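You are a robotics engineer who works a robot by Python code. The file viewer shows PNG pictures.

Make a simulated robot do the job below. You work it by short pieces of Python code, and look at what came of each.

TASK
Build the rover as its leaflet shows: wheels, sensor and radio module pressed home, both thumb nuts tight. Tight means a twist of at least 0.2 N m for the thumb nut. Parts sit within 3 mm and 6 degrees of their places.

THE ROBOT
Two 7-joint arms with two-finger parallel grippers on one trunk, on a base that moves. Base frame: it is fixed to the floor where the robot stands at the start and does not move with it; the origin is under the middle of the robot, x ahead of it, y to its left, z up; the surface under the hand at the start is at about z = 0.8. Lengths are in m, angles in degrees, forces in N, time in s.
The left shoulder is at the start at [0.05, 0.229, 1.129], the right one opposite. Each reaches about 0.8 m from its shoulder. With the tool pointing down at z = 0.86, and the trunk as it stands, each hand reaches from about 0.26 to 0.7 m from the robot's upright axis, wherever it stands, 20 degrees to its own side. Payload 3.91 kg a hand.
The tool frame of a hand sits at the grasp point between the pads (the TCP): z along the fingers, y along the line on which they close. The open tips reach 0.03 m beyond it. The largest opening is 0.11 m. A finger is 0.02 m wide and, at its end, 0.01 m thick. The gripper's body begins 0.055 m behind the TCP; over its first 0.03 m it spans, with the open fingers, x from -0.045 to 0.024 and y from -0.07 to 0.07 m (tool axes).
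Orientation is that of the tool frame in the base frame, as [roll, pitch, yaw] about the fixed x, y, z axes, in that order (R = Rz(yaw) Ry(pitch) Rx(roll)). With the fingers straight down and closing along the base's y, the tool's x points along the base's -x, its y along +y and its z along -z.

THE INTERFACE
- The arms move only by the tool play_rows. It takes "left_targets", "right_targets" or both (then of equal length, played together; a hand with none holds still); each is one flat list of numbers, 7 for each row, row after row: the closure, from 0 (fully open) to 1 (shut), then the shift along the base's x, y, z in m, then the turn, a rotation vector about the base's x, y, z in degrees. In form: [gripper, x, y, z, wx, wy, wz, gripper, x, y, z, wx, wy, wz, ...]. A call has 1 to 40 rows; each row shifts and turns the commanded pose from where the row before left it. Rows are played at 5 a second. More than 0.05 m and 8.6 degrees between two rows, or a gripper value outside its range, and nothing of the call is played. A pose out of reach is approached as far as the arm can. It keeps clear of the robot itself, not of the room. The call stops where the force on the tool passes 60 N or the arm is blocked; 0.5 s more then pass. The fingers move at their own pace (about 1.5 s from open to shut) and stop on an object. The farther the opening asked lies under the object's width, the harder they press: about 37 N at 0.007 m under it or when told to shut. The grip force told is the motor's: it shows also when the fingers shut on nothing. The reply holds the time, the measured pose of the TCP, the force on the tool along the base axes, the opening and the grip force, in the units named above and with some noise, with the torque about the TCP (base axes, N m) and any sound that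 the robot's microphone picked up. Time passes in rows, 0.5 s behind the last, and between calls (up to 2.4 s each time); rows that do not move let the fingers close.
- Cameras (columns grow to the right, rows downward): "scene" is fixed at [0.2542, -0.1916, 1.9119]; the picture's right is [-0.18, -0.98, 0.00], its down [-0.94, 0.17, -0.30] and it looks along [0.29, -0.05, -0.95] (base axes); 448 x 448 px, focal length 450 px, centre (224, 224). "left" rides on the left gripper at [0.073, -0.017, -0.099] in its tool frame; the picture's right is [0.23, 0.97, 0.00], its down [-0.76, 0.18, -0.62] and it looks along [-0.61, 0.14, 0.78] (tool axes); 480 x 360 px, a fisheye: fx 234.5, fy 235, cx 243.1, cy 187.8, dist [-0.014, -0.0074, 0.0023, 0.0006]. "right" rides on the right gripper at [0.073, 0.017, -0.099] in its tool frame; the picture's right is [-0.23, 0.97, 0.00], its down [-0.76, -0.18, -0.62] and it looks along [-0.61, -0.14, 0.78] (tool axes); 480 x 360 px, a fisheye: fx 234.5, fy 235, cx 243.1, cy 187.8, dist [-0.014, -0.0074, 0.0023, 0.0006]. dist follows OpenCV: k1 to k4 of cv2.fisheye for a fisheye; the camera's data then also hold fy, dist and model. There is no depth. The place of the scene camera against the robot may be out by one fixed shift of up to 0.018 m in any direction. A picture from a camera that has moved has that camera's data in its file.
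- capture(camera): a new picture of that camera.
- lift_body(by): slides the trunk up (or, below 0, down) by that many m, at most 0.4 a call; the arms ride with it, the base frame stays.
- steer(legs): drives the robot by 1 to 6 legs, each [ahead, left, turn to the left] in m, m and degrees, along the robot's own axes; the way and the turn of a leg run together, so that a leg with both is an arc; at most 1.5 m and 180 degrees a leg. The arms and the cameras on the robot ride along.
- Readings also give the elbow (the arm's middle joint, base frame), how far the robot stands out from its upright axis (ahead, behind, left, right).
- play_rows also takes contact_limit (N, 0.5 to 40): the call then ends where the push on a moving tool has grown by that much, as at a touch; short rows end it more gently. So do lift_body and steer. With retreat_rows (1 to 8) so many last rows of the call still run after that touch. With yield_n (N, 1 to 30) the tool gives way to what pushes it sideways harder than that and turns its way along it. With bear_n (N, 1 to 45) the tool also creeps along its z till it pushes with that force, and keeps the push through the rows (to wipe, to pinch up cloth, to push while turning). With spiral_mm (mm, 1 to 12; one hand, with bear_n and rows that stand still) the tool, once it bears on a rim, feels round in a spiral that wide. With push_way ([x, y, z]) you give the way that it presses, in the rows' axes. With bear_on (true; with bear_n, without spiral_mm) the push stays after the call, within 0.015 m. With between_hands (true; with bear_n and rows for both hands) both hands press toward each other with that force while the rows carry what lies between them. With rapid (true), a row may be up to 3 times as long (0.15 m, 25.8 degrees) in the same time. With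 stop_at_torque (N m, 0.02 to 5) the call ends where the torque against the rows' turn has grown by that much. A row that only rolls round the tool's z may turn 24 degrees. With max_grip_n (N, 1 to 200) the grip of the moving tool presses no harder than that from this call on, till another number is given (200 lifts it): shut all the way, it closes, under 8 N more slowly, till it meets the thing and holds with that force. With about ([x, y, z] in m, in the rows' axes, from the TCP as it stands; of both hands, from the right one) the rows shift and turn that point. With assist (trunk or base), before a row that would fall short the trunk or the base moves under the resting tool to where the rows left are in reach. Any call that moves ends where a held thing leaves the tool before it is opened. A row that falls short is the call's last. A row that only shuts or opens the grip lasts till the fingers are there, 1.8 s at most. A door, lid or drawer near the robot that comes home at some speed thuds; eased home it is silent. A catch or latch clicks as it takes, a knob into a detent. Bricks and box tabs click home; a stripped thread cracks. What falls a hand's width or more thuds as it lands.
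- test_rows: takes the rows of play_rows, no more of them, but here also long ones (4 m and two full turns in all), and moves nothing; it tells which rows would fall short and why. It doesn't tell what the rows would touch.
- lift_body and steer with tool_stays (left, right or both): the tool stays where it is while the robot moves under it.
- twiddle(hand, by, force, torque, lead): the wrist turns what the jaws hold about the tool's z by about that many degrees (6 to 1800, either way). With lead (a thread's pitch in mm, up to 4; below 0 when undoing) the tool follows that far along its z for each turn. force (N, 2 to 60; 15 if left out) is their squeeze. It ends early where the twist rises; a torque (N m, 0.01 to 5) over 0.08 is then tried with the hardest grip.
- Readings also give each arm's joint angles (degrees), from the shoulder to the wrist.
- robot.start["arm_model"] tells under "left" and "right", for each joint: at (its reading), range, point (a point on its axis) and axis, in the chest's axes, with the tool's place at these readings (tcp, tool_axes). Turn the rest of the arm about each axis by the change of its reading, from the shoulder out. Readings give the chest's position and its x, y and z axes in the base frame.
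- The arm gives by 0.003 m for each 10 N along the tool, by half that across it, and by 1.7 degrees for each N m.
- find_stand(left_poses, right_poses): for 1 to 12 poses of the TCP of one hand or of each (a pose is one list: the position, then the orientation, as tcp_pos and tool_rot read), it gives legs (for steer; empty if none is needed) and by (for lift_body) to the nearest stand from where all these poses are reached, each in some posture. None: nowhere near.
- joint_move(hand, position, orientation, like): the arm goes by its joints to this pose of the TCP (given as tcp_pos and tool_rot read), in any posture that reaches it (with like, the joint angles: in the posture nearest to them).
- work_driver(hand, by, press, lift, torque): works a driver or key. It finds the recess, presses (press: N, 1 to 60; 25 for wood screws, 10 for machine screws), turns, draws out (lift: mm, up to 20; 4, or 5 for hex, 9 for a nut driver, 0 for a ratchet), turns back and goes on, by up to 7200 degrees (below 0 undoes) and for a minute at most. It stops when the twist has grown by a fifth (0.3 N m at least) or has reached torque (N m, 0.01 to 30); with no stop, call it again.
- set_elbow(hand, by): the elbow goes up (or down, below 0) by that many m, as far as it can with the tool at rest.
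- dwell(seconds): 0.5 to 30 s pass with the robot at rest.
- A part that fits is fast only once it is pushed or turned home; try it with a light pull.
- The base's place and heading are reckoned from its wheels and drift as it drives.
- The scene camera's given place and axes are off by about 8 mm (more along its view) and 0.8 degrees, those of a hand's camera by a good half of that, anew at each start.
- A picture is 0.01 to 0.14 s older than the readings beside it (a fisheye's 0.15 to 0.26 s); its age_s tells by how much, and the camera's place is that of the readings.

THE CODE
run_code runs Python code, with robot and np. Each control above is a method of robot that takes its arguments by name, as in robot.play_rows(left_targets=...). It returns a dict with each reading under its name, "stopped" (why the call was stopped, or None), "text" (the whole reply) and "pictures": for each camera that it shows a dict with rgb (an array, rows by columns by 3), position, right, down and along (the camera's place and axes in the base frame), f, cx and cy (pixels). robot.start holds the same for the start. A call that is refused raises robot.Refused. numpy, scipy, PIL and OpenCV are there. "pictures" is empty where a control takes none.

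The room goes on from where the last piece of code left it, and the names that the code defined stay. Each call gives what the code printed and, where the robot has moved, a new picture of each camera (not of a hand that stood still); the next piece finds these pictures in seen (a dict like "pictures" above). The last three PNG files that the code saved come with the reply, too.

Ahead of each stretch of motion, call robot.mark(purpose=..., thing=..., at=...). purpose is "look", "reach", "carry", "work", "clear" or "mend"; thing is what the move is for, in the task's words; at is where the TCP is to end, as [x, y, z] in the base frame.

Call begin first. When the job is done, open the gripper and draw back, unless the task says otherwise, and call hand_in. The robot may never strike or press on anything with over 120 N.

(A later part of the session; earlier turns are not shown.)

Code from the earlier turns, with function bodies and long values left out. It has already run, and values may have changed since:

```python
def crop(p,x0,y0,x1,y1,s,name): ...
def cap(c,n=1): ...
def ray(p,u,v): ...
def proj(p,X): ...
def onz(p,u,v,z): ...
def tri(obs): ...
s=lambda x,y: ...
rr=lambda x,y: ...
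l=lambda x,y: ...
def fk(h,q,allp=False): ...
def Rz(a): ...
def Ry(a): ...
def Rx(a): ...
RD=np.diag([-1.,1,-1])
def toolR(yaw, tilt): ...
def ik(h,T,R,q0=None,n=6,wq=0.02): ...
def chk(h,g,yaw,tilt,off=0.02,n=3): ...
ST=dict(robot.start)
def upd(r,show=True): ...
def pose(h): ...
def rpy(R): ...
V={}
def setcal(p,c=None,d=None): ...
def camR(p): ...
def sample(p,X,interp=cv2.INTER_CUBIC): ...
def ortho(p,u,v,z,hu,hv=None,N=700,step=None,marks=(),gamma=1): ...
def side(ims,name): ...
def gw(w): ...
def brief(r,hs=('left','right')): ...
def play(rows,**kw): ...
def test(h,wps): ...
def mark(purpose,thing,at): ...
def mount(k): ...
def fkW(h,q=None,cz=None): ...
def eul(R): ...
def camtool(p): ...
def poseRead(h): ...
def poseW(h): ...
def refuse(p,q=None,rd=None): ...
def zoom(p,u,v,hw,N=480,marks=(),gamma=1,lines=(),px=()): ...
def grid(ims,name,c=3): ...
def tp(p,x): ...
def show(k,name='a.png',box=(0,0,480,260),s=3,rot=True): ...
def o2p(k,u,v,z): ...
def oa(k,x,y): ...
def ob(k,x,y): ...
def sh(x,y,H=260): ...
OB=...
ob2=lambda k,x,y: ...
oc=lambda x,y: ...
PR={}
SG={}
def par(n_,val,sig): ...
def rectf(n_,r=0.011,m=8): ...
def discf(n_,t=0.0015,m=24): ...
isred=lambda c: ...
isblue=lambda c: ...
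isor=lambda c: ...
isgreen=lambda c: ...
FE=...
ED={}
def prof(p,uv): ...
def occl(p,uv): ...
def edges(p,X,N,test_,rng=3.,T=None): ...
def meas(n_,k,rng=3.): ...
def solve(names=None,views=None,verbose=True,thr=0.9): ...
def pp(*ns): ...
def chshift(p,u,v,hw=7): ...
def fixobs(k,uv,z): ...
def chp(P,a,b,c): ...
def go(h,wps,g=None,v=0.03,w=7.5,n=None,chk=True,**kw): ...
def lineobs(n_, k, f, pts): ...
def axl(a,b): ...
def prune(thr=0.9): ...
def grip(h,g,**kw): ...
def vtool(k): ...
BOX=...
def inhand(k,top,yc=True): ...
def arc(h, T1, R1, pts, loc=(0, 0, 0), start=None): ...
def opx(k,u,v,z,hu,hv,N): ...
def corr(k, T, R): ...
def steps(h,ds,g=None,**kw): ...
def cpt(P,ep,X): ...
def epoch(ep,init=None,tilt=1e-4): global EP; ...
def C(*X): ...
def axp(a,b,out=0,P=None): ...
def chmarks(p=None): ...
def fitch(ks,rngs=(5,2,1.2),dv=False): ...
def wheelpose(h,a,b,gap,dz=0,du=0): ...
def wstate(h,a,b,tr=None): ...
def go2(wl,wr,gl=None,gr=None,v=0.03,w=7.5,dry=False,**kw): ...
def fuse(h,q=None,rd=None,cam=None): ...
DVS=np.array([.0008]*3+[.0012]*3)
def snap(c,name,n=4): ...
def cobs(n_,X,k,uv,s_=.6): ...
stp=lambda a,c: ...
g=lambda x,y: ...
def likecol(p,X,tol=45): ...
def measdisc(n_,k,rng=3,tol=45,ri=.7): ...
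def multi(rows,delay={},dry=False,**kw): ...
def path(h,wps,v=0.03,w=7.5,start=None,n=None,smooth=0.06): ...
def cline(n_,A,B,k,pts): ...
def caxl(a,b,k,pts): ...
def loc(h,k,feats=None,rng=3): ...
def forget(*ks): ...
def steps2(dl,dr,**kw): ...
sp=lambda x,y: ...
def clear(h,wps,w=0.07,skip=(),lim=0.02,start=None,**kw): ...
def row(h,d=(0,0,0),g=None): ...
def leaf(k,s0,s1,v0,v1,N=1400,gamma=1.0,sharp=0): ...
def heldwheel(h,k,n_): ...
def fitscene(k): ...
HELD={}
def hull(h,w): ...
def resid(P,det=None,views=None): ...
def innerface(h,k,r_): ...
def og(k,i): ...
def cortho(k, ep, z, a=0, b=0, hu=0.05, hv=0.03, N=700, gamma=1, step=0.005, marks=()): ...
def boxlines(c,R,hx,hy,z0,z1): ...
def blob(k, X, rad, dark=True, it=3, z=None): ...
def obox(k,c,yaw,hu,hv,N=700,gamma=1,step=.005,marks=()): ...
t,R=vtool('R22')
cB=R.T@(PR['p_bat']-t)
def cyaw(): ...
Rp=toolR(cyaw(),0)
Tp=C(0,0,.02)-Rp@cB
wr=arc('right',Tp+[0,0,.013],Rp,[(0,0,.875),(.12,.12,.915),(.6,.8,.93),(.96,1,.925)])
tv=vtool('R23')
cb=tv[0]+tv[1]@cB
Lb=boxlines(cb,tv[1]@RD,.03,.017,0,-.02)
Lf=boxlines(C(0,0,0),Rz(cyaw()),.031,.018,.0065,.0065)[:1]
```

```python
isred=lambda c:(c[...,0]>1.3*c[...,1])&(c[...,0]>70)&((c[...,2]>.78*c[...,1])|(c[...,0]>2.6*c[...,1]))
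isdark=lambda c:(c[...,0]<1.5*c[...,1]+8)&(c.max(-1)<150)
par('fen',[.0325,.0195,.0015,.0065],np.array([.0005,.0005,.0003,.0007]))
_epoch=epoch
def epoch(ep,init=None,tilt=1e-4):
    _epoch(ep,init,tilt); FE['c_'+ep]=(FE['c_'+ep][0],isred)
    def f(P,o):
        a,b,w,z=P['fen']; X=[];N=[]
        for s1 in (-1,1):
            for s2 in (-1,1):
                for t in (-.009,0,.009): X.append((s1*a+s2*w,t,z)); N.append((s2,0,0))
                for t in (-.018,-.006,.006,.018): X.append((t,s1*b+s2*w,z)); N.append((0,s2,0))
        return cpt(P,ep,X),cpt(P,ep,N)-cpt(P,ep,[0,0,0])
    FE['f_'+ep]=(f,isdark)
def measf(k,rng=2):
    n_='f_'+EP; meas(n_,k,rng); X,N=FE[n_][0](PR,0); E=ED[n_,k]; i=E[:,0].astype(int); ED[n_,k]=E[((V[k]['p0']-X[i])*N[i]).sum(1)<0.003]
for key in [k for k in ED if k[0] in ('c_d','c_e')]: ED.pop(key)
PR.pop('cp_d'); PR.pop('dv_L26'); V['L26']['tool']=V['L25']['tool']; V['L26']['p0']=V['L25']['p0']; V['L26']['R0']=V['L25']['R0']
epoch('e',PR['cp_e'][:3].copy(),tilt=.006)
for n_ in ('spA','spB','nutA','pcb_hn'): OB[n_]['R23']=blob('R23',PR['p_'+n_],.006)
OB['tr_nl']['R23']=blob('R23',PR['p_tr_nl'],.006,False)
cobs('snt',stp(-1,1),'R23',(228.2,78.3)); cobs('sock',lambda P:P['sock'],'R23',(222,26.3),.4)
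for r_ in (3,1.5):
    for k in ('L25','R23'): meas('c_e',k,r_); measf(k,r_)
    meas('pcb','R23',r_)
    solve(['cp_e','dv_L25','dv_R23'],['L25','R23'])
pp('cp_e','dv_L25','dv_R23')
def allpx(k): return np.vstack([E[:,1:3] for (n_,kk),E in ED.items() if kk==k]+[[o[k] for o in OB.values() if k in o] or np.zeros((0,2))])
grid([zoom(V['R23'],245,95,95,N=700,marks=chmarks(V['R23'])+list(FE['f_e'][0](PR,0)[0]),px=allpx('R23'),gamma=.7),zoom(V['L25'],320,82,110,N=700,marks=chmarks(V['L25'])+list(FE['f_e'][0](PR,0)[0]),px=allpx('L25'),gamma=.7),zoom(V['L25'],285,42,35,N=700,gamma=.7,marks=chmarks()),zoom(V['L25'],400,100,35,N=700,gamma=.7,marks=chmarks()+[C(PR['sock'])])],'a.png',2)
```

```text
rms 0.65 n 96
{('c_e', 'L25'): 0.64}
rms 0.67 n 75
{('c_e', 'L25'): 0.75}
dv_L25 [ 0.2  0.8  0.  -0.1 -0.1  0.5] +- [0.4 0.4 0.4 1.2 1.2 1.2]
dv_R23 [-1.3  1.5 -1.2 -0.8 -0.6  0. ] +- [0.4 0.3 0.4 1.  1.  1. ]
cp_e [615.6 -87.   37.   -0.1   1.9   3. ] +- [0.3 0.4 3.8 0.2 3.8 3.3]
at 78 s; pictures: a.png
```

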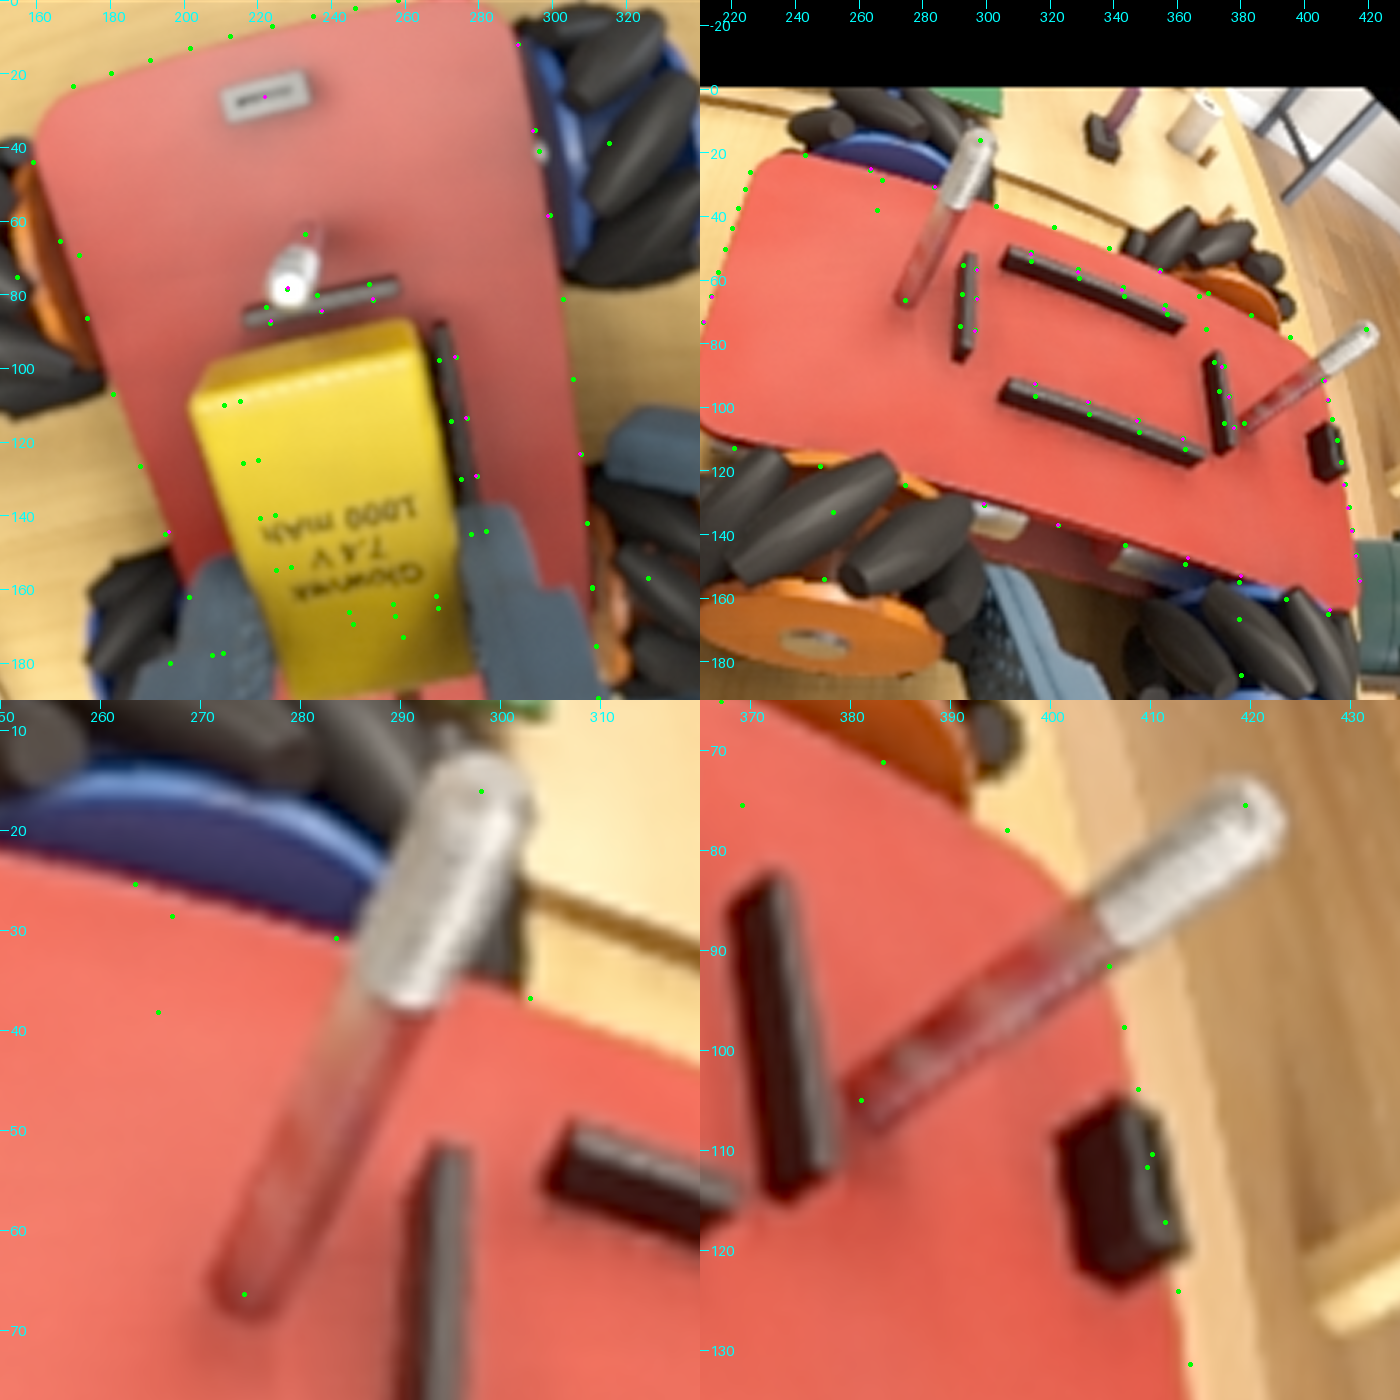

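```python
cobs('sft',stp(1,1),'L25',(298.3,16.3),.4); cobs('sfb',stp(1,0),'L25',(274.5,66),.4); cobs('snt',stp(-1,1),'L25',(420,76.2),.4); cobs('snb',stp(-1,0),'L25',(381,105.7)); cobs('sock',lambda P:P['sock'],'L25',(409.6,112.3))
for k in ('L25','R23'): meas('c_e',k,1.5)
solve(['cp_e','dv_L25','dv_R23'],['L25','R23']); pp('cp_e','dv_L25','dv_R23')
def lsnap(name):
    # the left hand stands still on the rover: reuse the fitted pose
    p=snap('left',name); PR.pop('dv_'+name)
    for x in ('tool','p0','R0','dv'): p[x]=V['L25'][x]
    return setcal(p)
Rp=toolR(cyaw(),0); Tp=C(0,0,.02)-Rp@cB
tv=vtool('R23'); print(tv[0]-Tp)
go('right',[corr('R23',Tp+[0,0,.0085],Rp)],n=4)
lsnap('L27'); snap('right','R24'); V['R24']['dv']=PR['dv_R24']=PR['dv_R23'].copy(); SG['dv_R24']=(PR['dv_R23'].copy(),DVS); setcal(V['R24'])
def locR(k,marks=(),stud=True,rng=2.5):
    for n_ in marks: OB[n_][k]=blob(k,PR['p_'+n_],.006)
    if stud: cobs('snt',stp(-1,1),k,blob(k,C(stp(-1,1)(PR)),.004,False))
    for r_ in (rng,1.3):
        meas('c_'+EP,k,r_); measf(k,r_); solve(['dv_'+k],[k])
    pp('dv_'+k); return vtool(k)
tv=locR('R24',('spA','spB','nutA','pcb_hn'),False); cb=tv[0]+tv[1]@cB; print(cb-C(0,0,.02),eul(tv[1]),cyaw())
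Lb=boxlines(cb,tv[1]@RD,.03,.017,0,-.02); Lf=boxlines(C(0,0,0),Rz(cyaw()),.031,.018,.0065,.0065)[:1]
grid([zoom(V['R24'],245,95,55,N=700,marks=chmarks(V['R24']),px=allpx('R24'),gamma=.7),zoom(V['L27'],340,75,55,N=700,lines=Lb[1:],gamma=.7)],'a.png')
```

```text
rms 0.81 n 88
{('c_e', 'L25'): 1.01}
dv_L25 [ 0.3  0.5  0.2 -0.3 -0.   0.3] +- [0.3 0.4 0.3 1.2 1.2 1.2]
dv_R23 [-1.2  1.5 -1.2 -0.9 -0.7 -0. ] +- [0.4 0.3 0.4 1.  1.  1. ]
cp_e [615.6 -87.   36.6  -0.1  -0.5   1.6] +- [0.3 0.4 3.2 0.2 3.1 2.4]
[ 0.0002 -0.0022  0.0162]
t 79.2 stopped: None
  > right joints allow a turn about the tool's z of: [280.0, -70.0]
  right [ 0.6286 -0.0853  0.8992] yaw/tilt/roll [ 2.2 -0.2  0.2] F [ 0.5 -1.7  1. ] T [-0.02 -0.1  -0.02] open 0.0332 37.1 q [78.1, 17.4, -83.1, 97.2, -100.7, 94.5, -103.9] cz 1.1285
rms 0.58 n 26
{('f_e', 'R24'): 0.64}
rms 0.6 n 20
{('f_e', 'R24'): 0.69}
dv_R24 [-0.4  0.9 -0.4 -0.4  0.7 -0.4] +- [0.2 0.3 0.3 1.1 1.  1. ]
[0.0012 0.0012 0.0081] [ 2.26 -0.15  0.26] 2.0991042071013704
at 79 s; pictures: scene, right, a.png
```

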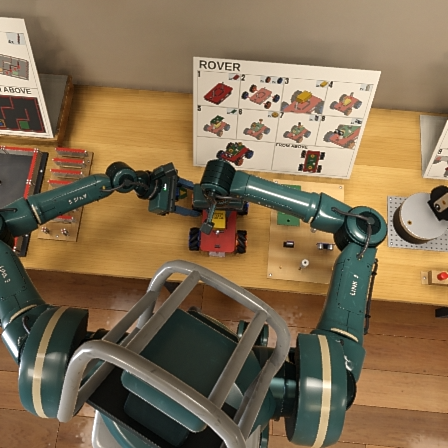

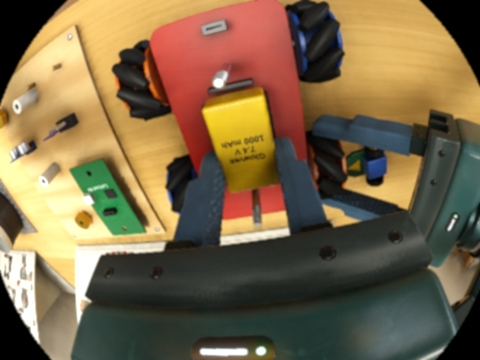

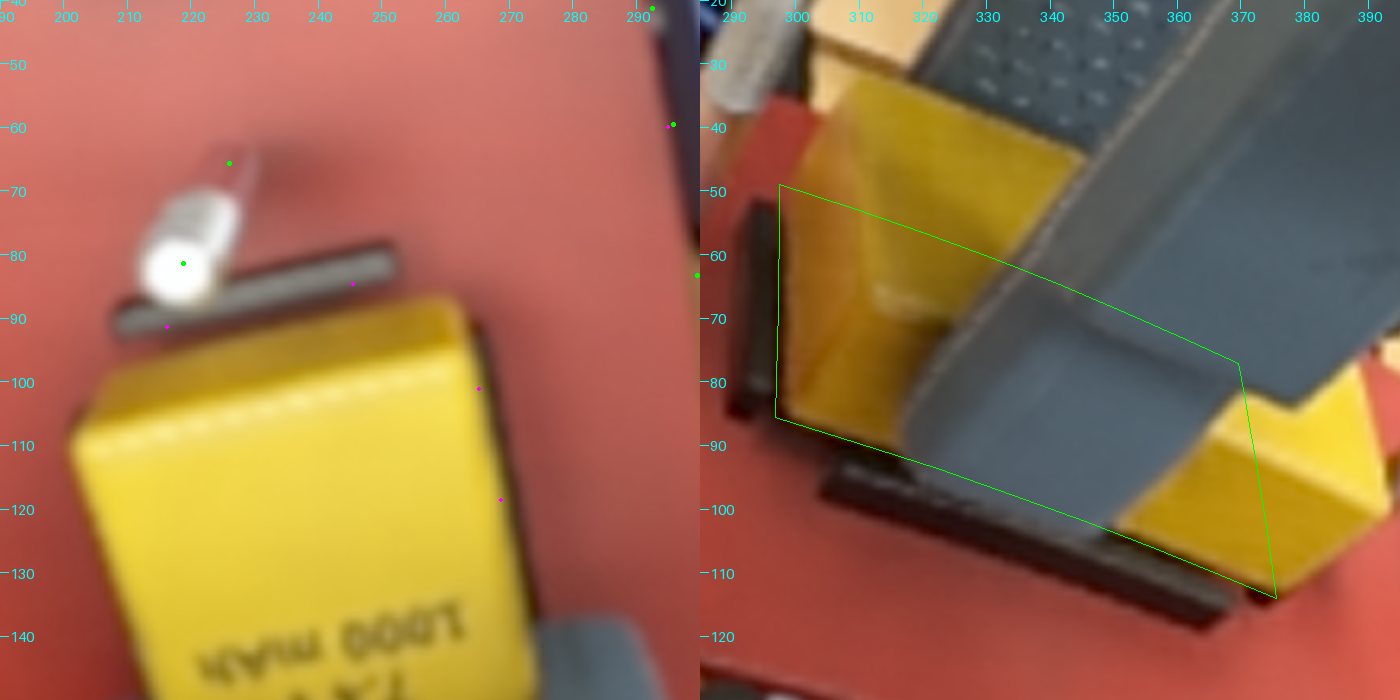

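```python
steps('right',[(-.8,-1.0,0),(0,0,-.5)]+[(0,0,-1.5)]*6,contact_limit=3)
lsnap('L28')
def rsnap(k,prev):
    snap('right',k); V[k]['dv']=PR['dv_'+k]=PR['dv_'+prev]*.7; SG['dv_'+k]=(PR['dv_'+k].copy(),DVS); return setcal(V[k])
rsnap('R25','R24'); tv=locR('R25',('spA','nutA','pcb_hn'),False); cb=tv[0]+tv[1]@cB; print(cb-C(0,0,.02),eul(tv[1]),cyaw())
Lb=boxlines(C(0,0,.02),Rz(cyaw()),.03,.017,0,-.02)
grid([zoom(V['R25'],245,95,55,N=700,lines=Lb[:1],gamma=.7),zoom(V['L28'],340,75,55,N=700,lines=Lb[:1],gamma=.7)],'a.png')
```

```text
t 80.6 stopped: stopped in row 4 (right hand): the force on the tool changed by as much as was asked; the commanded pose now lies on the row's line, as far along as the tool got
  > right joints allow a turn about the tool's z of: [280.0, -70.0]
  > stopped in row 4 (right hand): the force on the tool changed by as much as was asked; the commanded pose now lies on the row's line, as far along as the tool got
  right [ 0.6274 -0.0857  0.8978] yaw/tilt/roll [ 2.2 -0.2 -0. ] F [ 0.  -0.9 -1.5] T [-0.12 -0.   -0.03] open 0.0332 36.9 q [78.0, 17.4, -83.3, 97.4, -100.8, 94.5, -103.7] cz 1.1284
rms 0.49 n 26
{}
rms 0.42 n 16
{}
dv_R25 [-0.2  0.2  0.5  0.   1.1 -0.1] +- [0.2 0.4 0.4 1.1 1.1 1.1]
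[0.0001 0.0008 0.0058] [ 2.25 -0.18  0.07] 2.0991042071013704
at 81 s; pictures: scene, a.png
```

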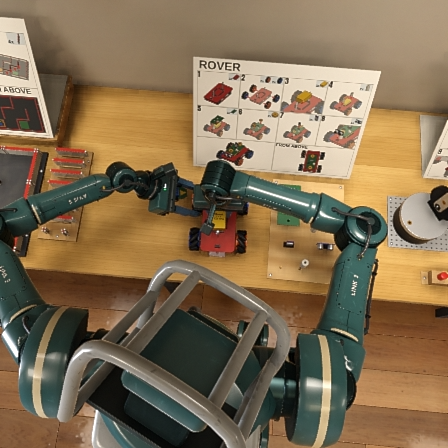

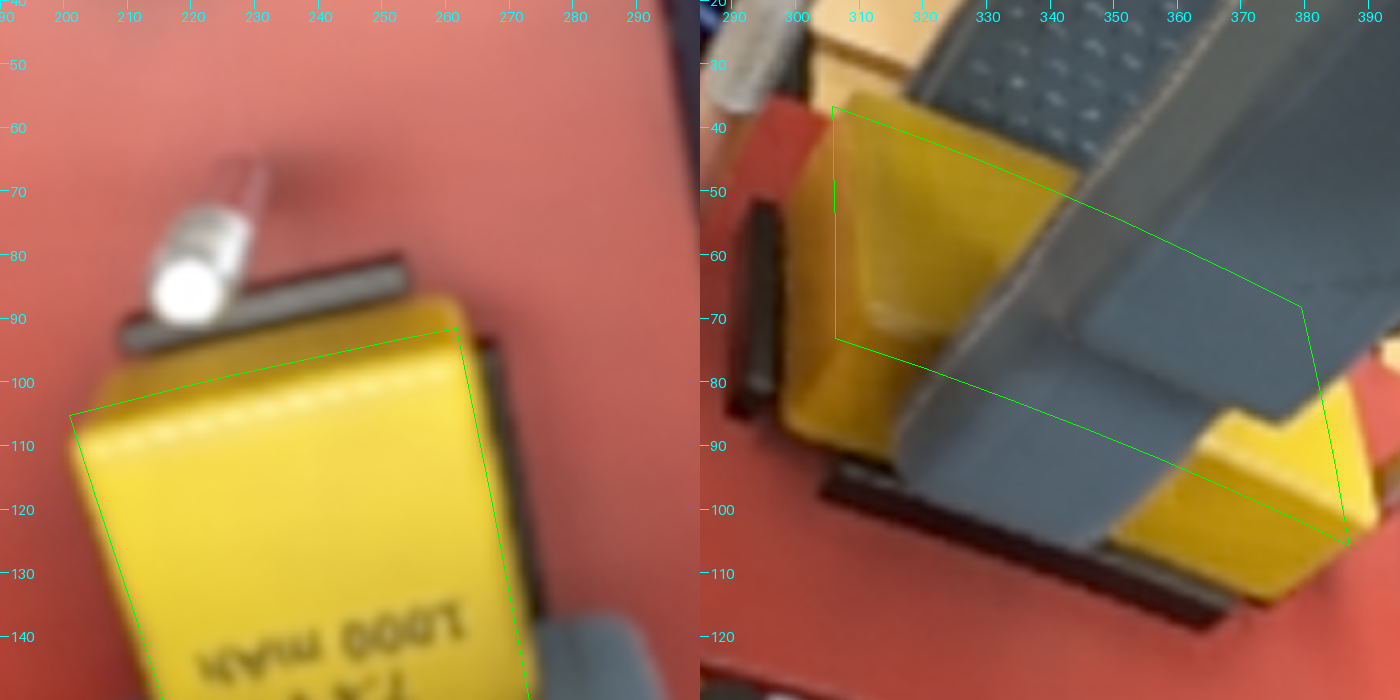

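```python
steps('right',[(0,-.7,0)]+[(0,0,-1.4)]*5+[(0,0,0)]*2,contact_limit=5)
lsnap('L29'); rsnap('R26','R25'); tv=locR('R26',('spA','nutA','pcb_hn'),False); cb=tv[0]+tv[1]@cB; print(cb-C(0,0,.02),eul(tv[1]),cyaw())
grid([zoom(V['R26'],245,95,55,N=700,lines=Lb[:1],gamma=.7),zoom(V['L29'],340,75,55,N=700,lines=Lb[:1],gamma=.7)],'a.png')
```

```text
t 82.3 stopped: None
  > left_mean force: [0.5, 0.29, -0.28]
  > right_mean force: [-0.18, -0.36, 2.28]
  > right joints allow a turn about the tool's z of: [280.0, -70.0]
  right [ 0.6281 -0.0859  0.8922] yaw/tilt/roll [ 2.2 -0.1  0.1] F [-0.1 -0.7  2.4] T [-0.04 -0.04  0.02] open 0.0332 36.8 q [77.6, 17.6, -83.7, 97.4, -101.4, 93.9, -103.8] cz 1.1285
rms 0.51 n 24
{}
rms 0.3 n 14
{}
dv_R26 [-0.1  0.2  0.3 -0.   0.8 -0.2] +- [0.2 0.4 0.4 1.1 1.1 1.1]
[0.0006 0.0008 0.0004] [ 2.23 -0.03  0.14] 2.0991042071013704
at 82 s; pictures: scene, right, a.png
```

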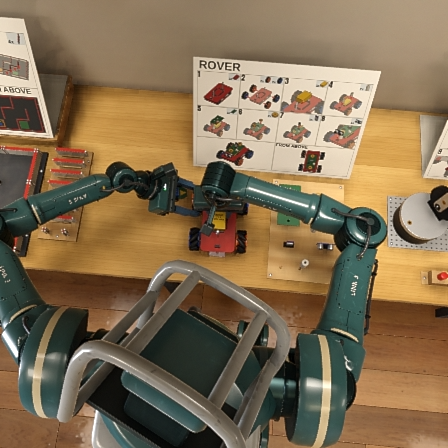

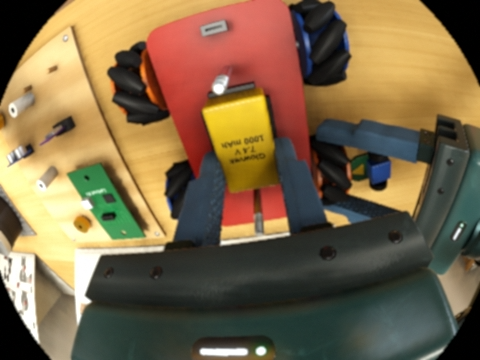

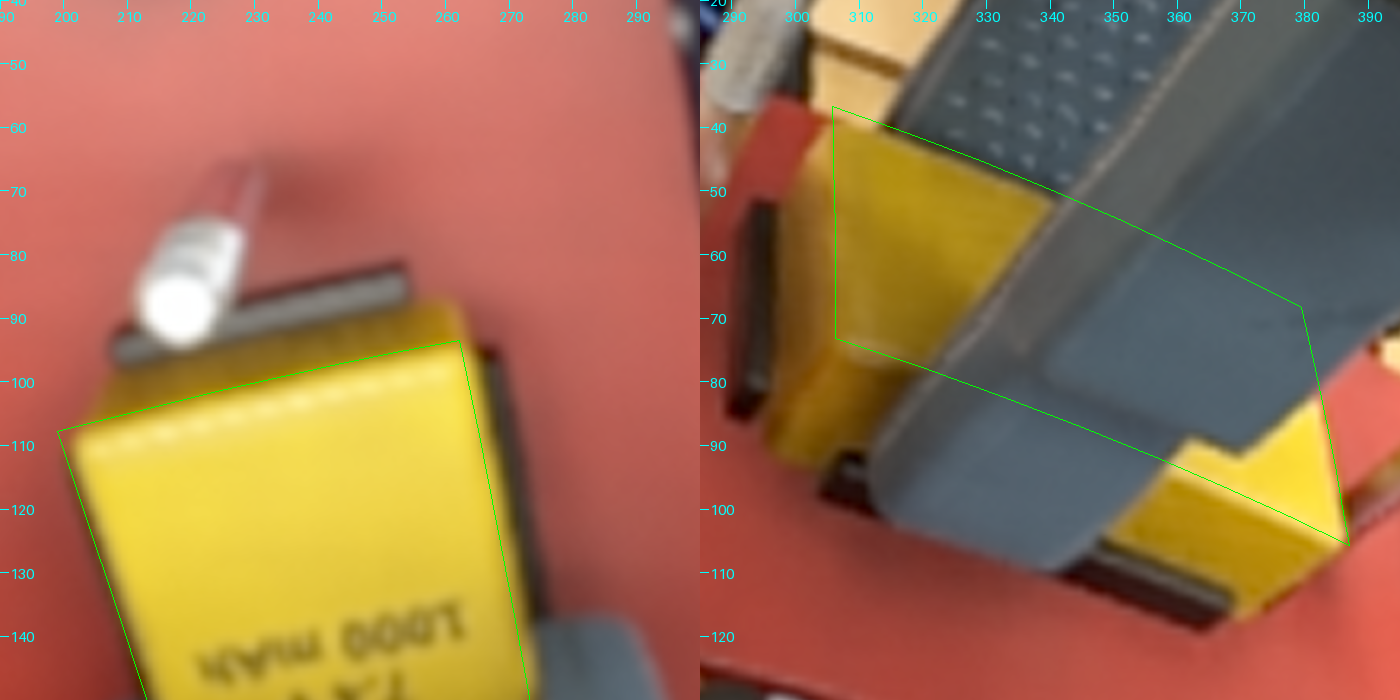

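```python
forget('R24','R25','R26')
for o in OB.values():
    for k in ('R24','R25','R26'): o.pop(k,None)
_forget=forget
def forget(*ks):
    _forget(*ks)
    for o in OB.values():
        for k in ks: o.pop(k,None)
HELD.clear(); BOX['bat']=(.585,.647,-.106,-.068,.85,.874)
R0_=toolR(0,0); t,R=poseW('right'); Tg=np.array([*PR['p_spA'][:2],.854])
wr=arc('right',Tg+[0,0,.02],R0_,[(0,0,.915),(.1,.1,.935),(.75,.8,.925),(.97,1,.90)])
clear('right',wr,.042)
mark('clear','battery',t+[0,0,.03]); grip('right',gw(.042))
mark('reach','spacer',Tg)
rows=path('right',wr); rows[4:,0]=gw(.028); multi({'right':rows})
snap('right','R27'); lsnap('L30')
def locT(k,marks,full=False):
    for it in range(2):
        for n_ in marks:
            if not occl(V[k],proj(V[k],PR['p_'+n_])[None])[0]: OB[n_][k]=blob(k,PR['p_'+n_],.006)
        if 'pcb_hn' in marks: meas('pcb',k,2)
        solve(['dv_'+k],[k])
    if full: solve(verbose=False)
    pp('dv_'+k); return vtool(k)
tv=locT('R27',('spA','spB','nutA','nutB','pcb_hn','pcb_hf'),True); pp('p_sp','cal_r'); print(tv[0]-[*PR['p_spA'][:2],.854],eul(tv[1]))
grid([zoom(V['R27'],245,135,55,N=700,marks=[PR[n_] for n_ in PR if n_.startswith('p_')],px=allpx('R27')),zoom(V['L30'],340,75,55,N=700,lines=Lb[:1],gamma=.7)],'a.png')
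```

```text
clearance right {('finger', 'chassis'): (0.0024, 0.02), ('finger', 'wfr'): (0.0105, 0.02), ('finger', 'wfl'): (0.0105, 0.02), ('finger', 'bat'): (0.0005, 0.05), ('finger', 'studF'): (0.0179, 0.17), ('finger', 'spA'): (0.0139, 1.0), ('finger', 'pcb'): (0.0159, 0.98)}
t 83.5 stopped: None
  > left_mean force: [0.19, 0.19, 0.05]
  > right_mean force: [-0.01, 0.17, 0.41]
  > right joints allow a turn about the tool's z of: [280.0, -70.0]
  right [ 0.6278 -0.0869  0.8914] yaw/tilt/roll [ 2.2 -0.   0.1] F [-0.4 -0.2 -0.4] T [-0.04  0.03  0.01] open 0.0421 0.0 q [77.5, 17.7, -83.7, 97.5, -101.5, 93.8, -103.9] cz 1.1284
t 86.7 stopped: None
  > right joints allow a turn about the tool's z of: [300.0, -40.0]
  right [ 0.6265 -0.3293  0.8732] yaw/tilt/roll [0.2 0.  0.3] F [-0.2 -0.1  1. ] T [ 0.01 -0.02 -0.01] open 0.0279 0.0 q [71.9, 58.1, -79.9, 110.7, -100.6, 88.1, -128.6] cz 1.1284
rms 0.51 n 15
{}
rms 0.51 n 15
{}
rms 0.49 n 1167
dv_R27 [ 0.1  0.1  0.2 -0.1  0.2 -0. ] +- [0.4 0.4 0.5 1.1 1.1 1.1]
cal_right [-2.9 -2.2 -2.5 -6.3 -0.7 -5.6] +- [0.3 0.3 0.4 1.6 1.3 1.1]
p_spA [ 625.6 -330.3  836.1] +- [0.4 0.4 0.6]
p_spB [ 531.4 -308.2  836.1] +- [0.4 0.4 0.6]
[0.0013 0.0012 0.0192] [0.21 0.02 0.35]
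at 87 s; pictures: scene, right, a.png
```

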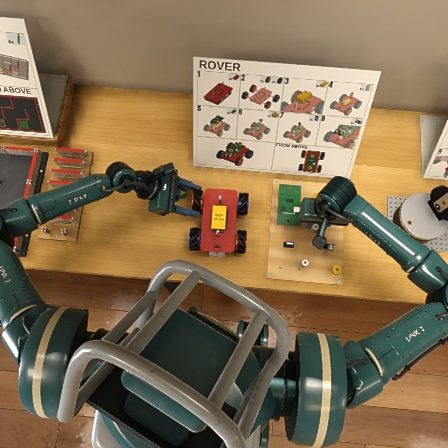

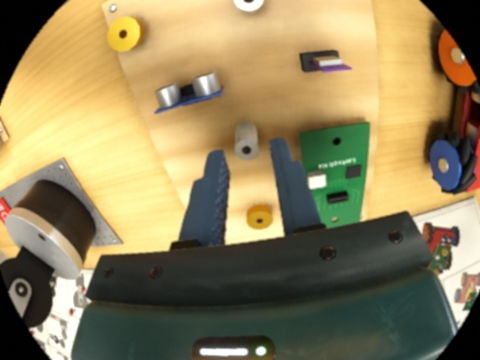

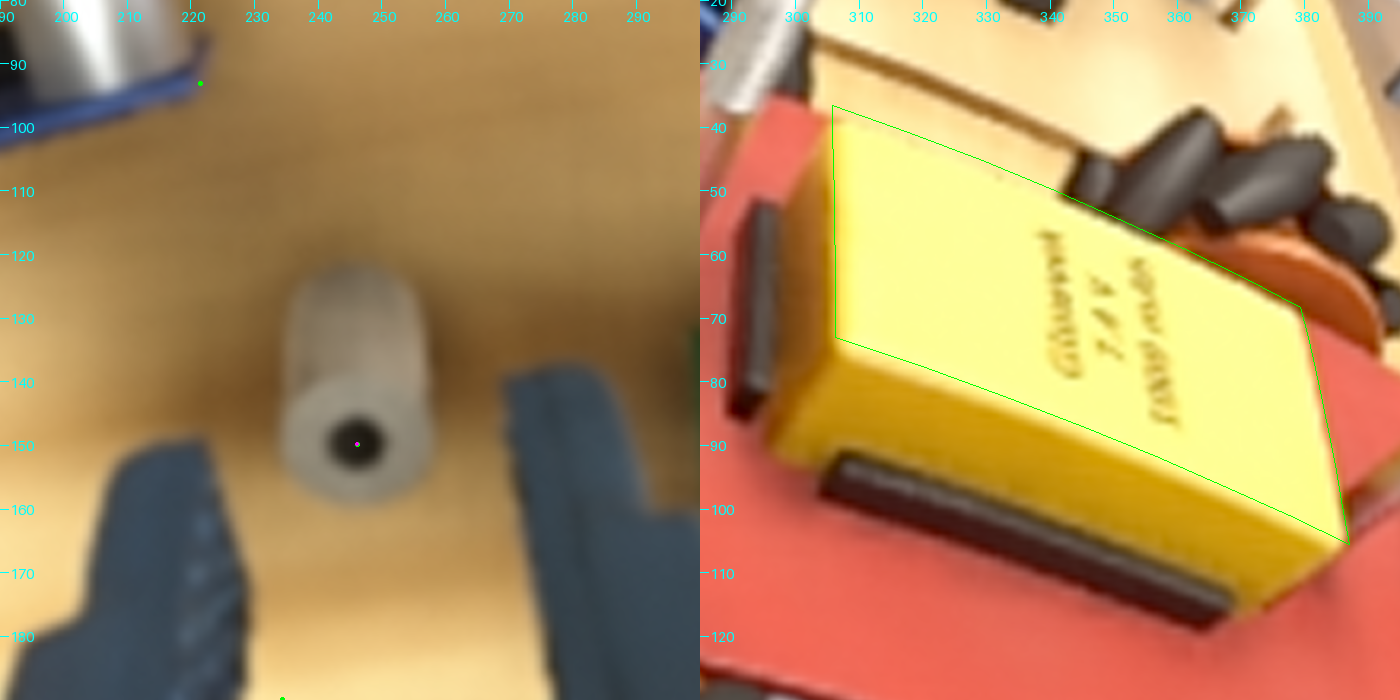

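```python
Tg=np.array([*PR['p_spA'][:2],.852])
multi({'right':np.r_[path('right',[corr('R27',Tg,R0_)],n=4),[row('right',g=1)]]})
snap('right','R28'); tv=locT('R28',('nutB','pcb_hn','spB'))
def heldround(k,n_):
    uv=blob(k,PR['p_'+n_],.006); X=onz(V[k],*uv,PR['p_'+n_][2]); t,R=vtool(k); c=R.T@(X-t); print('moved',X-PR['p_'+n_],'in hand',c); return c,R.T@[0,0,-1.],uv
cS,dS,uvS=heldround('R28','spA'); HS=.0305
def ring(c,R,r_): return np.array([c+R@[r_*np.cos(a),r_*np.sin(a),0] for a in np.linspace(0,6.2832,25)])
zoom(V['R28'],245,150,45,N=700,lines=[ring(tv[0]+tv[1]@(cS+dS*z),tv[1],.008) for z in (0,HS)],gamma=.7).save('a.png')
BOX.pop('spA'); HELD['right']=np.vstack([ring(cS+dS*z,np.eye(3),.008) for z in (0,HS)])
def studpose(a,c,d,h,R): return C(a*PR['stud'][0]+PR['stud'][2],0,h)-R@(c+d)
cS[1]=0; dS[1]=0
Tp=studpose(1,cS,dS*HS,PR['stud'][1]+.005,R0_)
wr=arc('right',Tp,R0_,[(0,0,.885),(.12,.1,.94),(.6,.6,.975),(.95,1,.972)])
clear('right',wr,.016,lim=.015)
```

```text
t 88.1 stopped: None
  > left_mean force: [-0.28, 0.08, -0.2]
  > right_mean force: [0.13, 0.09, -0.07]
  > right joints allow a turn about the tool's z of: [300.0, -40.0]
  right [ 0.6256 -0.3306  0.853 ] yaw/tilt/roll [-0.4  0.  -0.2] F [-0.3  0.6  1.6] T [0.05 0.01 0.03] open 0.0147 36.2 q [69.8, 57.8, -81.0, 110.0, -102.9, 86.1, -128.2] cz 1.1284
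rms 0.53 n 11
{}
rms 0.55 n 11
{}
dv_R28 [-0.2 -0.1  0.6 -0.1  0.1 -0.1] +- [0.3 0.2 0.3 1.2 1.1 1. ]
moved [ 0.0001 -0.0003  0.    ] in hand [0.0003 0.0001 0.0165]
clearance right {('held', 'table'): (0.0082, 0.02), ('held', 'studF'): (0.0038, 1.0)}
at 88 s; pictures: scene, right, a.png
```

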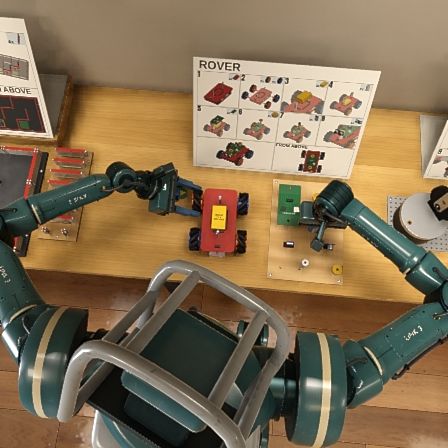

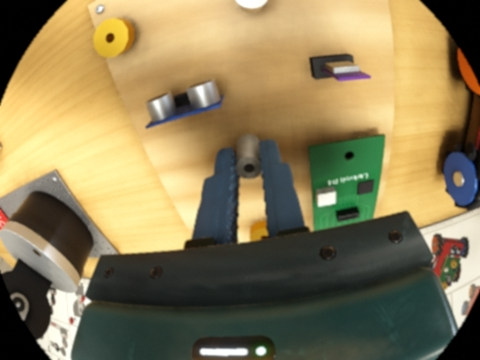

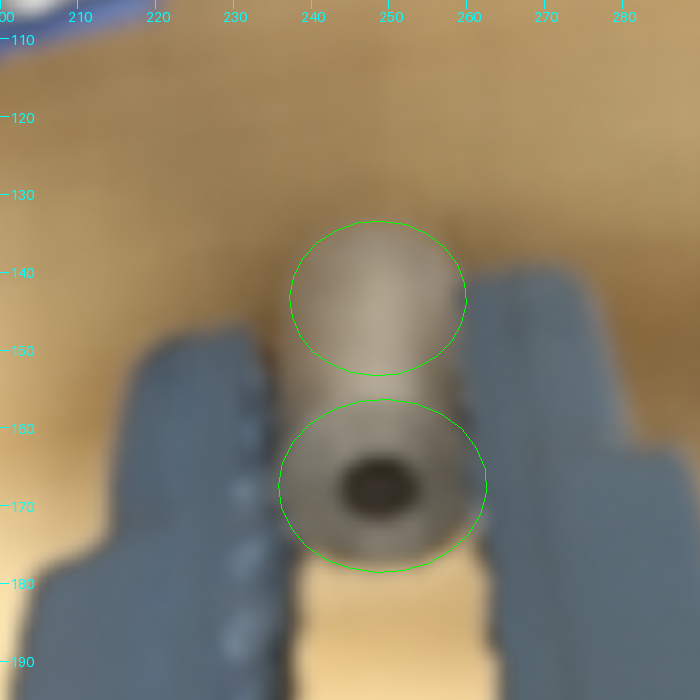

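```python
mark('carry','spacer',studpose(1,cS,dS*HS,0,R0_))
go('right',wr)
def studcheck(k,kl,a,c,d,H,rad=.008,prev='R23',marks=('spB','nutA','pcb_hn'),stud=True):
    lsnap(kl); rsnap(k,prev); tv=locR(k,marks,stud,3); b=tv[0]+tv[1]@(c+d*H); e=b-C(stp(a,1)(PR)); print('bottom - stud top',(e*1000).round(1),eul(tv[1]))
    L=[ring(tv[0]+tv[1]@(c+d*z),tv[1],rad) for z in (0,H)]; s_=[[C(stp(a,x)(PR)) for x in np.linspace(0,1,10)]]
    grid([zoom(V[k],245,110,85,N=700,marks=chmarks(V[k]),px=allpx(k),gamma=.7),zoom(V[kl],*proj(V[kl],C(stp(a,1)(PR)))+[0,10],35,N=700,lines=L+s_,gamma=.7)],'a.png'); return e,tv
e,tv=studcheck('R29','L31',1,cS,dS,HS)
```

```text
t 91.3 stopped: None
  > right joints allow a turn about the tool's z of: [280.0, -60.0]
  right [ 0.6596 -0.0862  0.9498] yaw/tilt/roll [ 0.  -0.1 -0.4] F [-0.4 -0.4  0.1] T [-0.01 -0.    0.01] open 0.0147 37.0 q [83.9, 15.4, -80.2, 90.2, -95.9, 98.5, -106.6] cz 1.1284
rms 0.87 n 32
{('f_e', 'R29'): 0.85}
rms 1.35 n 31
{('f_e', 'R29'): 1.34}
dv_R29 [-1.2  0.1 -1.5  0.  -0.2 -1.5] +- [0.3 0.4 0.4 1.1 1.  1. ]
bottom - stud top [-1.7 -2.4  5.8] [ 0.17 -0.12 -0.38]
at 91 s; pictures: scene, right, a.png
```

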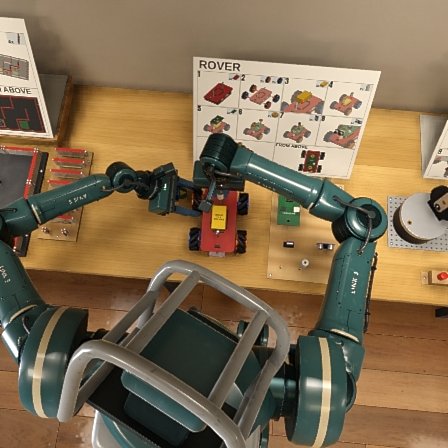

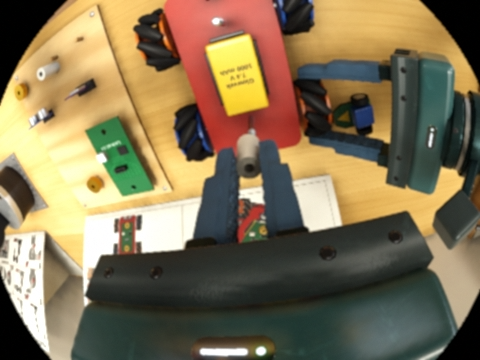

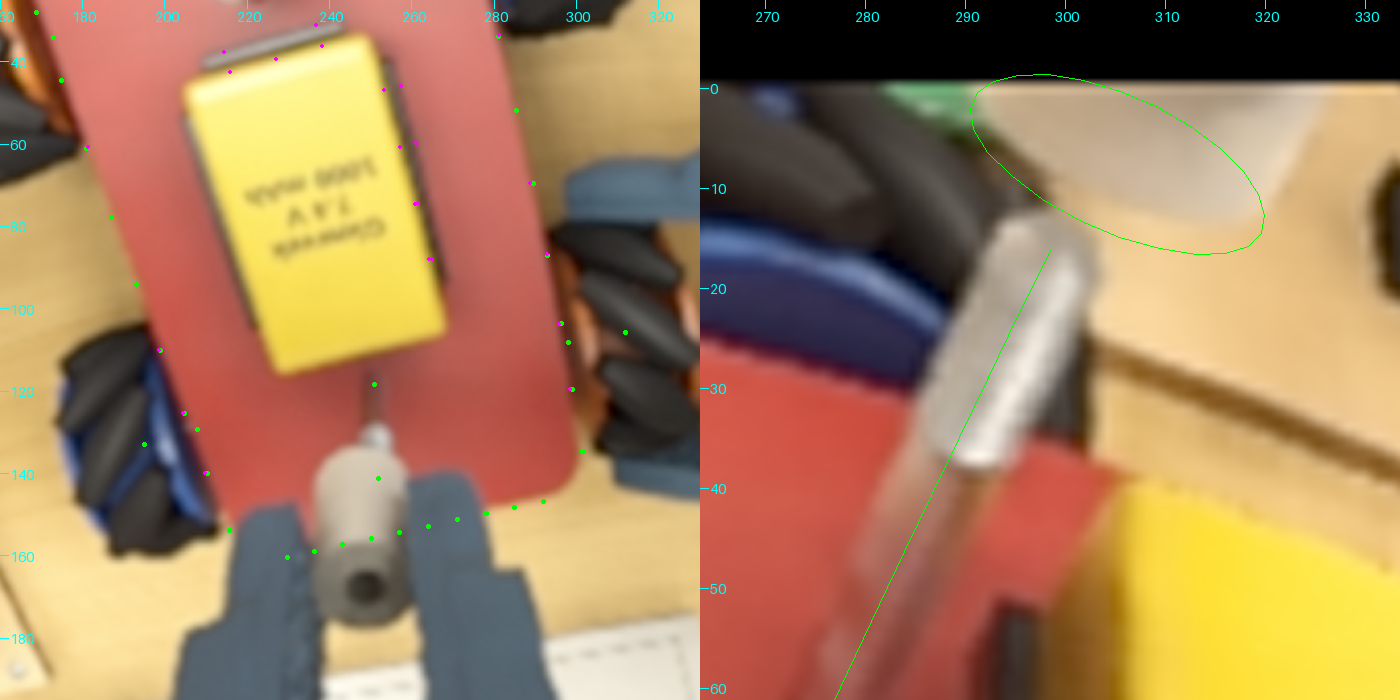

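```python
def locR(k,marks=(),stud=True,rng=2.5):
    for r_ in (rng,1.3):
        for n_ in marks:
            if not occl(V[k],proj(V[k],PR['p_'+n_])[None])[0]: OB[n_][k]=blob(k,PR['p_'+n_],.006)
        if 'pcb_hn' in marks: meas('pcb',k,r_)
        meas('c_'+EP,k,r_); solve(['dv_'+k],[k])
    pp('dv_'+k); return vtool(k)
ED.pop(('f_e','R29')); OB['snt_e'].pop('R29')
tv=locR('R29',('spB','nutA','pcb_hn')); b=tv[0]+tv[1]@(cS+dS*HS); print((b-C(stp(1,1)(PR)))*1000)
L=[ring(tv[0]+tv[1]@(cS+dS*z),tv[1],.008) for z in (0,HS)]
grid([zoom(V['R29'],220,25,22,N=460,marks=chmarks(V['R29']),px=allpx('R29'),gamma=.9),zoom(V['R29'],250,140,30,N=460,marks=chmarks(V['R29'])+[C(stp(1,.6)(PR))],lines=L,gamma=.9),zoom(V['L31'],300,20,25,N=460,lines=L,marks=[C(stp(1,.6)(PR))],gamma=.9)],'a.png')
zoom(V['R29'],160,110,160,N=1000,marks=chmarks(V['R29']),px=allpx('R29'),gamma=.9).save('b.png')
```

```text
rms 0.53 n 44
{}
rms 0.52 n 39
{}
dv_R29 [-1.   0.4 -1.4 -0.1 -1.  -0.6] +- [0.3 0.4 0.4 1.1 1.1 1.1]
[-1.3583 -2.408   5.9324]
at 91 s; pictures: a.png, b.png
```

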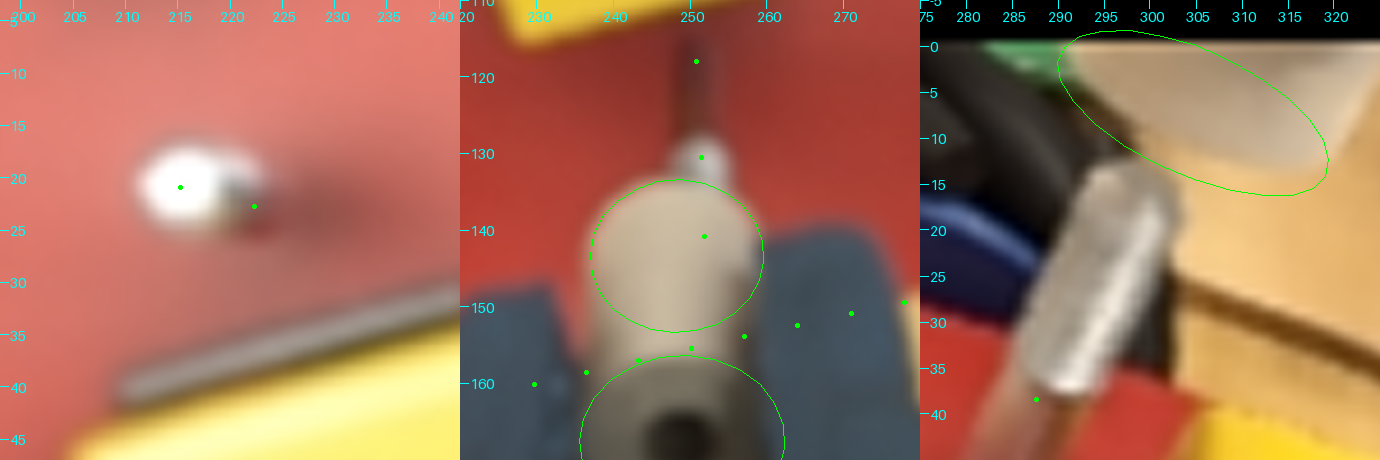

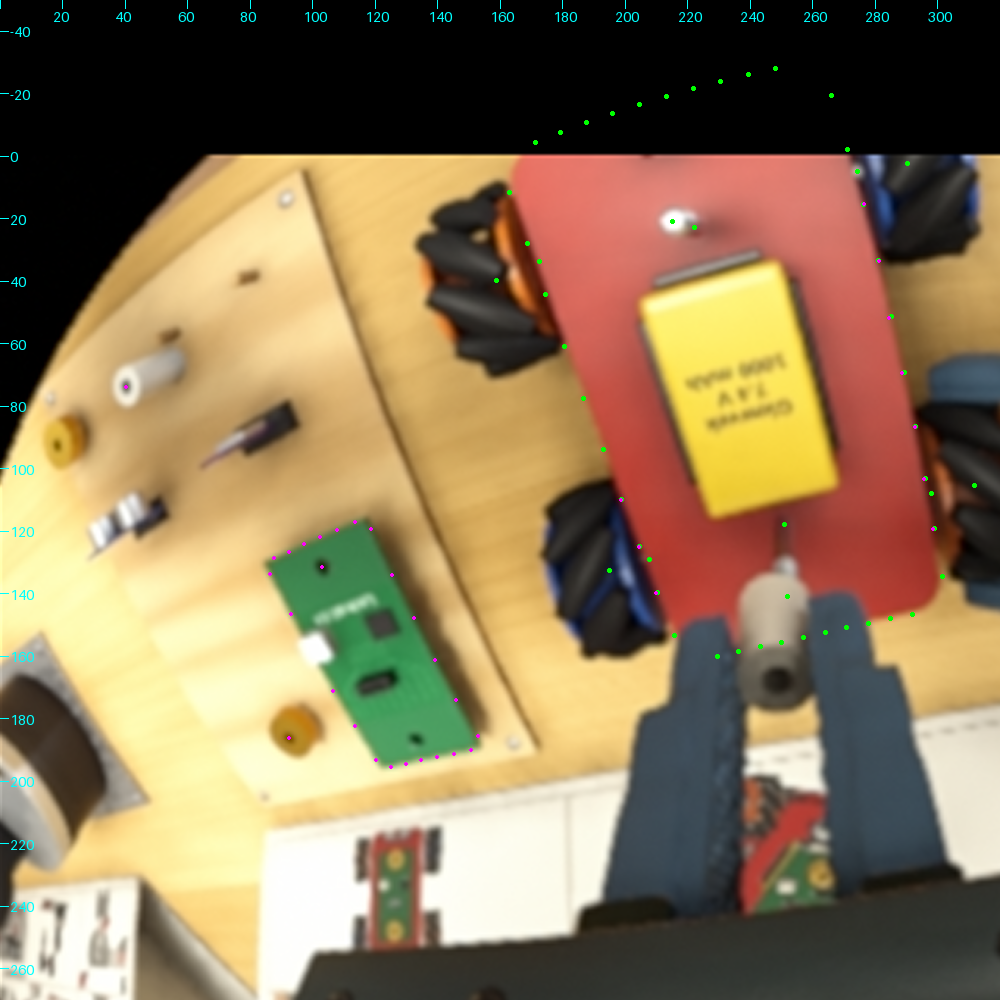

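```python
HS=.029
steps('right',[(.8,1.2,-2),(.6,1.0,-1.5),(0,0,0)])
forget('R29x'); e,tv=studcheck('R30','L32',1,cS,dS,HS,prev='R29')
```

```text
t 92.0 stopped: None
  > right joints allow a turn about the tool's z of: [280.0, -60.0]
  right [ 0.6603 -0.0838  0.9472] yaw/tilt/roll [ 0.  -0.1 -0.4] F [-0.  -0.2 -0.8] T [ 0.    0.   -0.02] open 0.0147 37.5 q [83.7, 15.0, -80.5, 89.7, -96.1, 98.2, -106.7] cz 1.1284
rms 0.52 n 43
{}
rms 0.49 n 41
{}
dv_R30 [-0.3  0.4  0.  -0.3 -0.1 -1. ] +- [0.3 0.4 0.4 1.1 1.1 1.1]
bottom - stud top [0.2 0.8 3.2] [ 0.18 -0.12 -0.35]
at 92 s; pictures: scene, a.png
```

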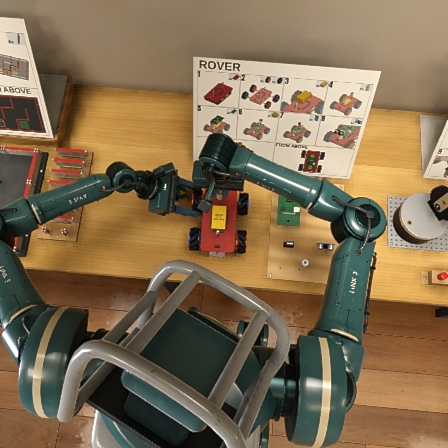

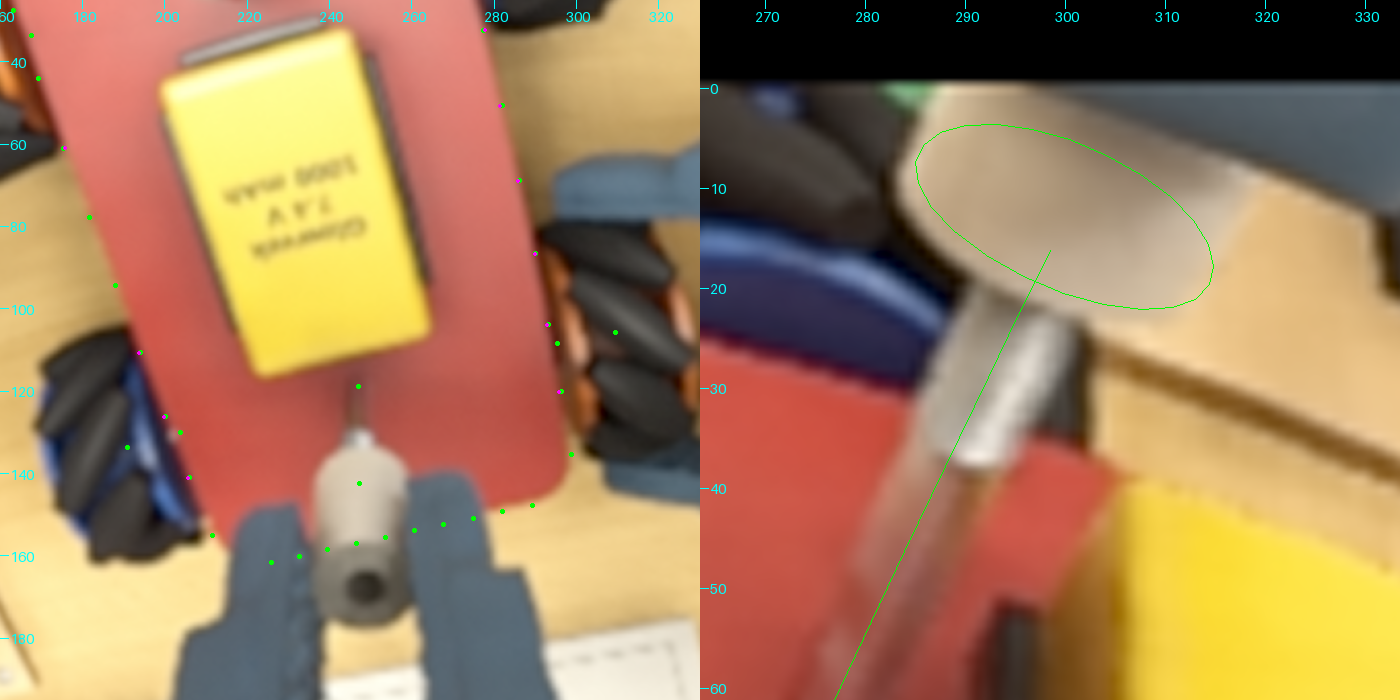

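```python
def settle(s_=0.5): return upd(robot.dwell(seconds=s_),False)
settle(); forget('R29'); e,tv=studcheck('R31','L33',1,cS,dS,HS,prev='R30'); forget('R30')
```

```text
rms 0.48 n 42
{}
rms 0.47 n 41
{}
dv_R31 [-0.2 -0.2  0.  -0.  -0.1 -1.1] +- [0.3 0.4 0.4 1.1 1.1 1.1]
bottom - stud top [-0.3  1.1  3.1] [ 0.18 -0.13 -0.31]
at 93 s; pictures: scene, a.png
```

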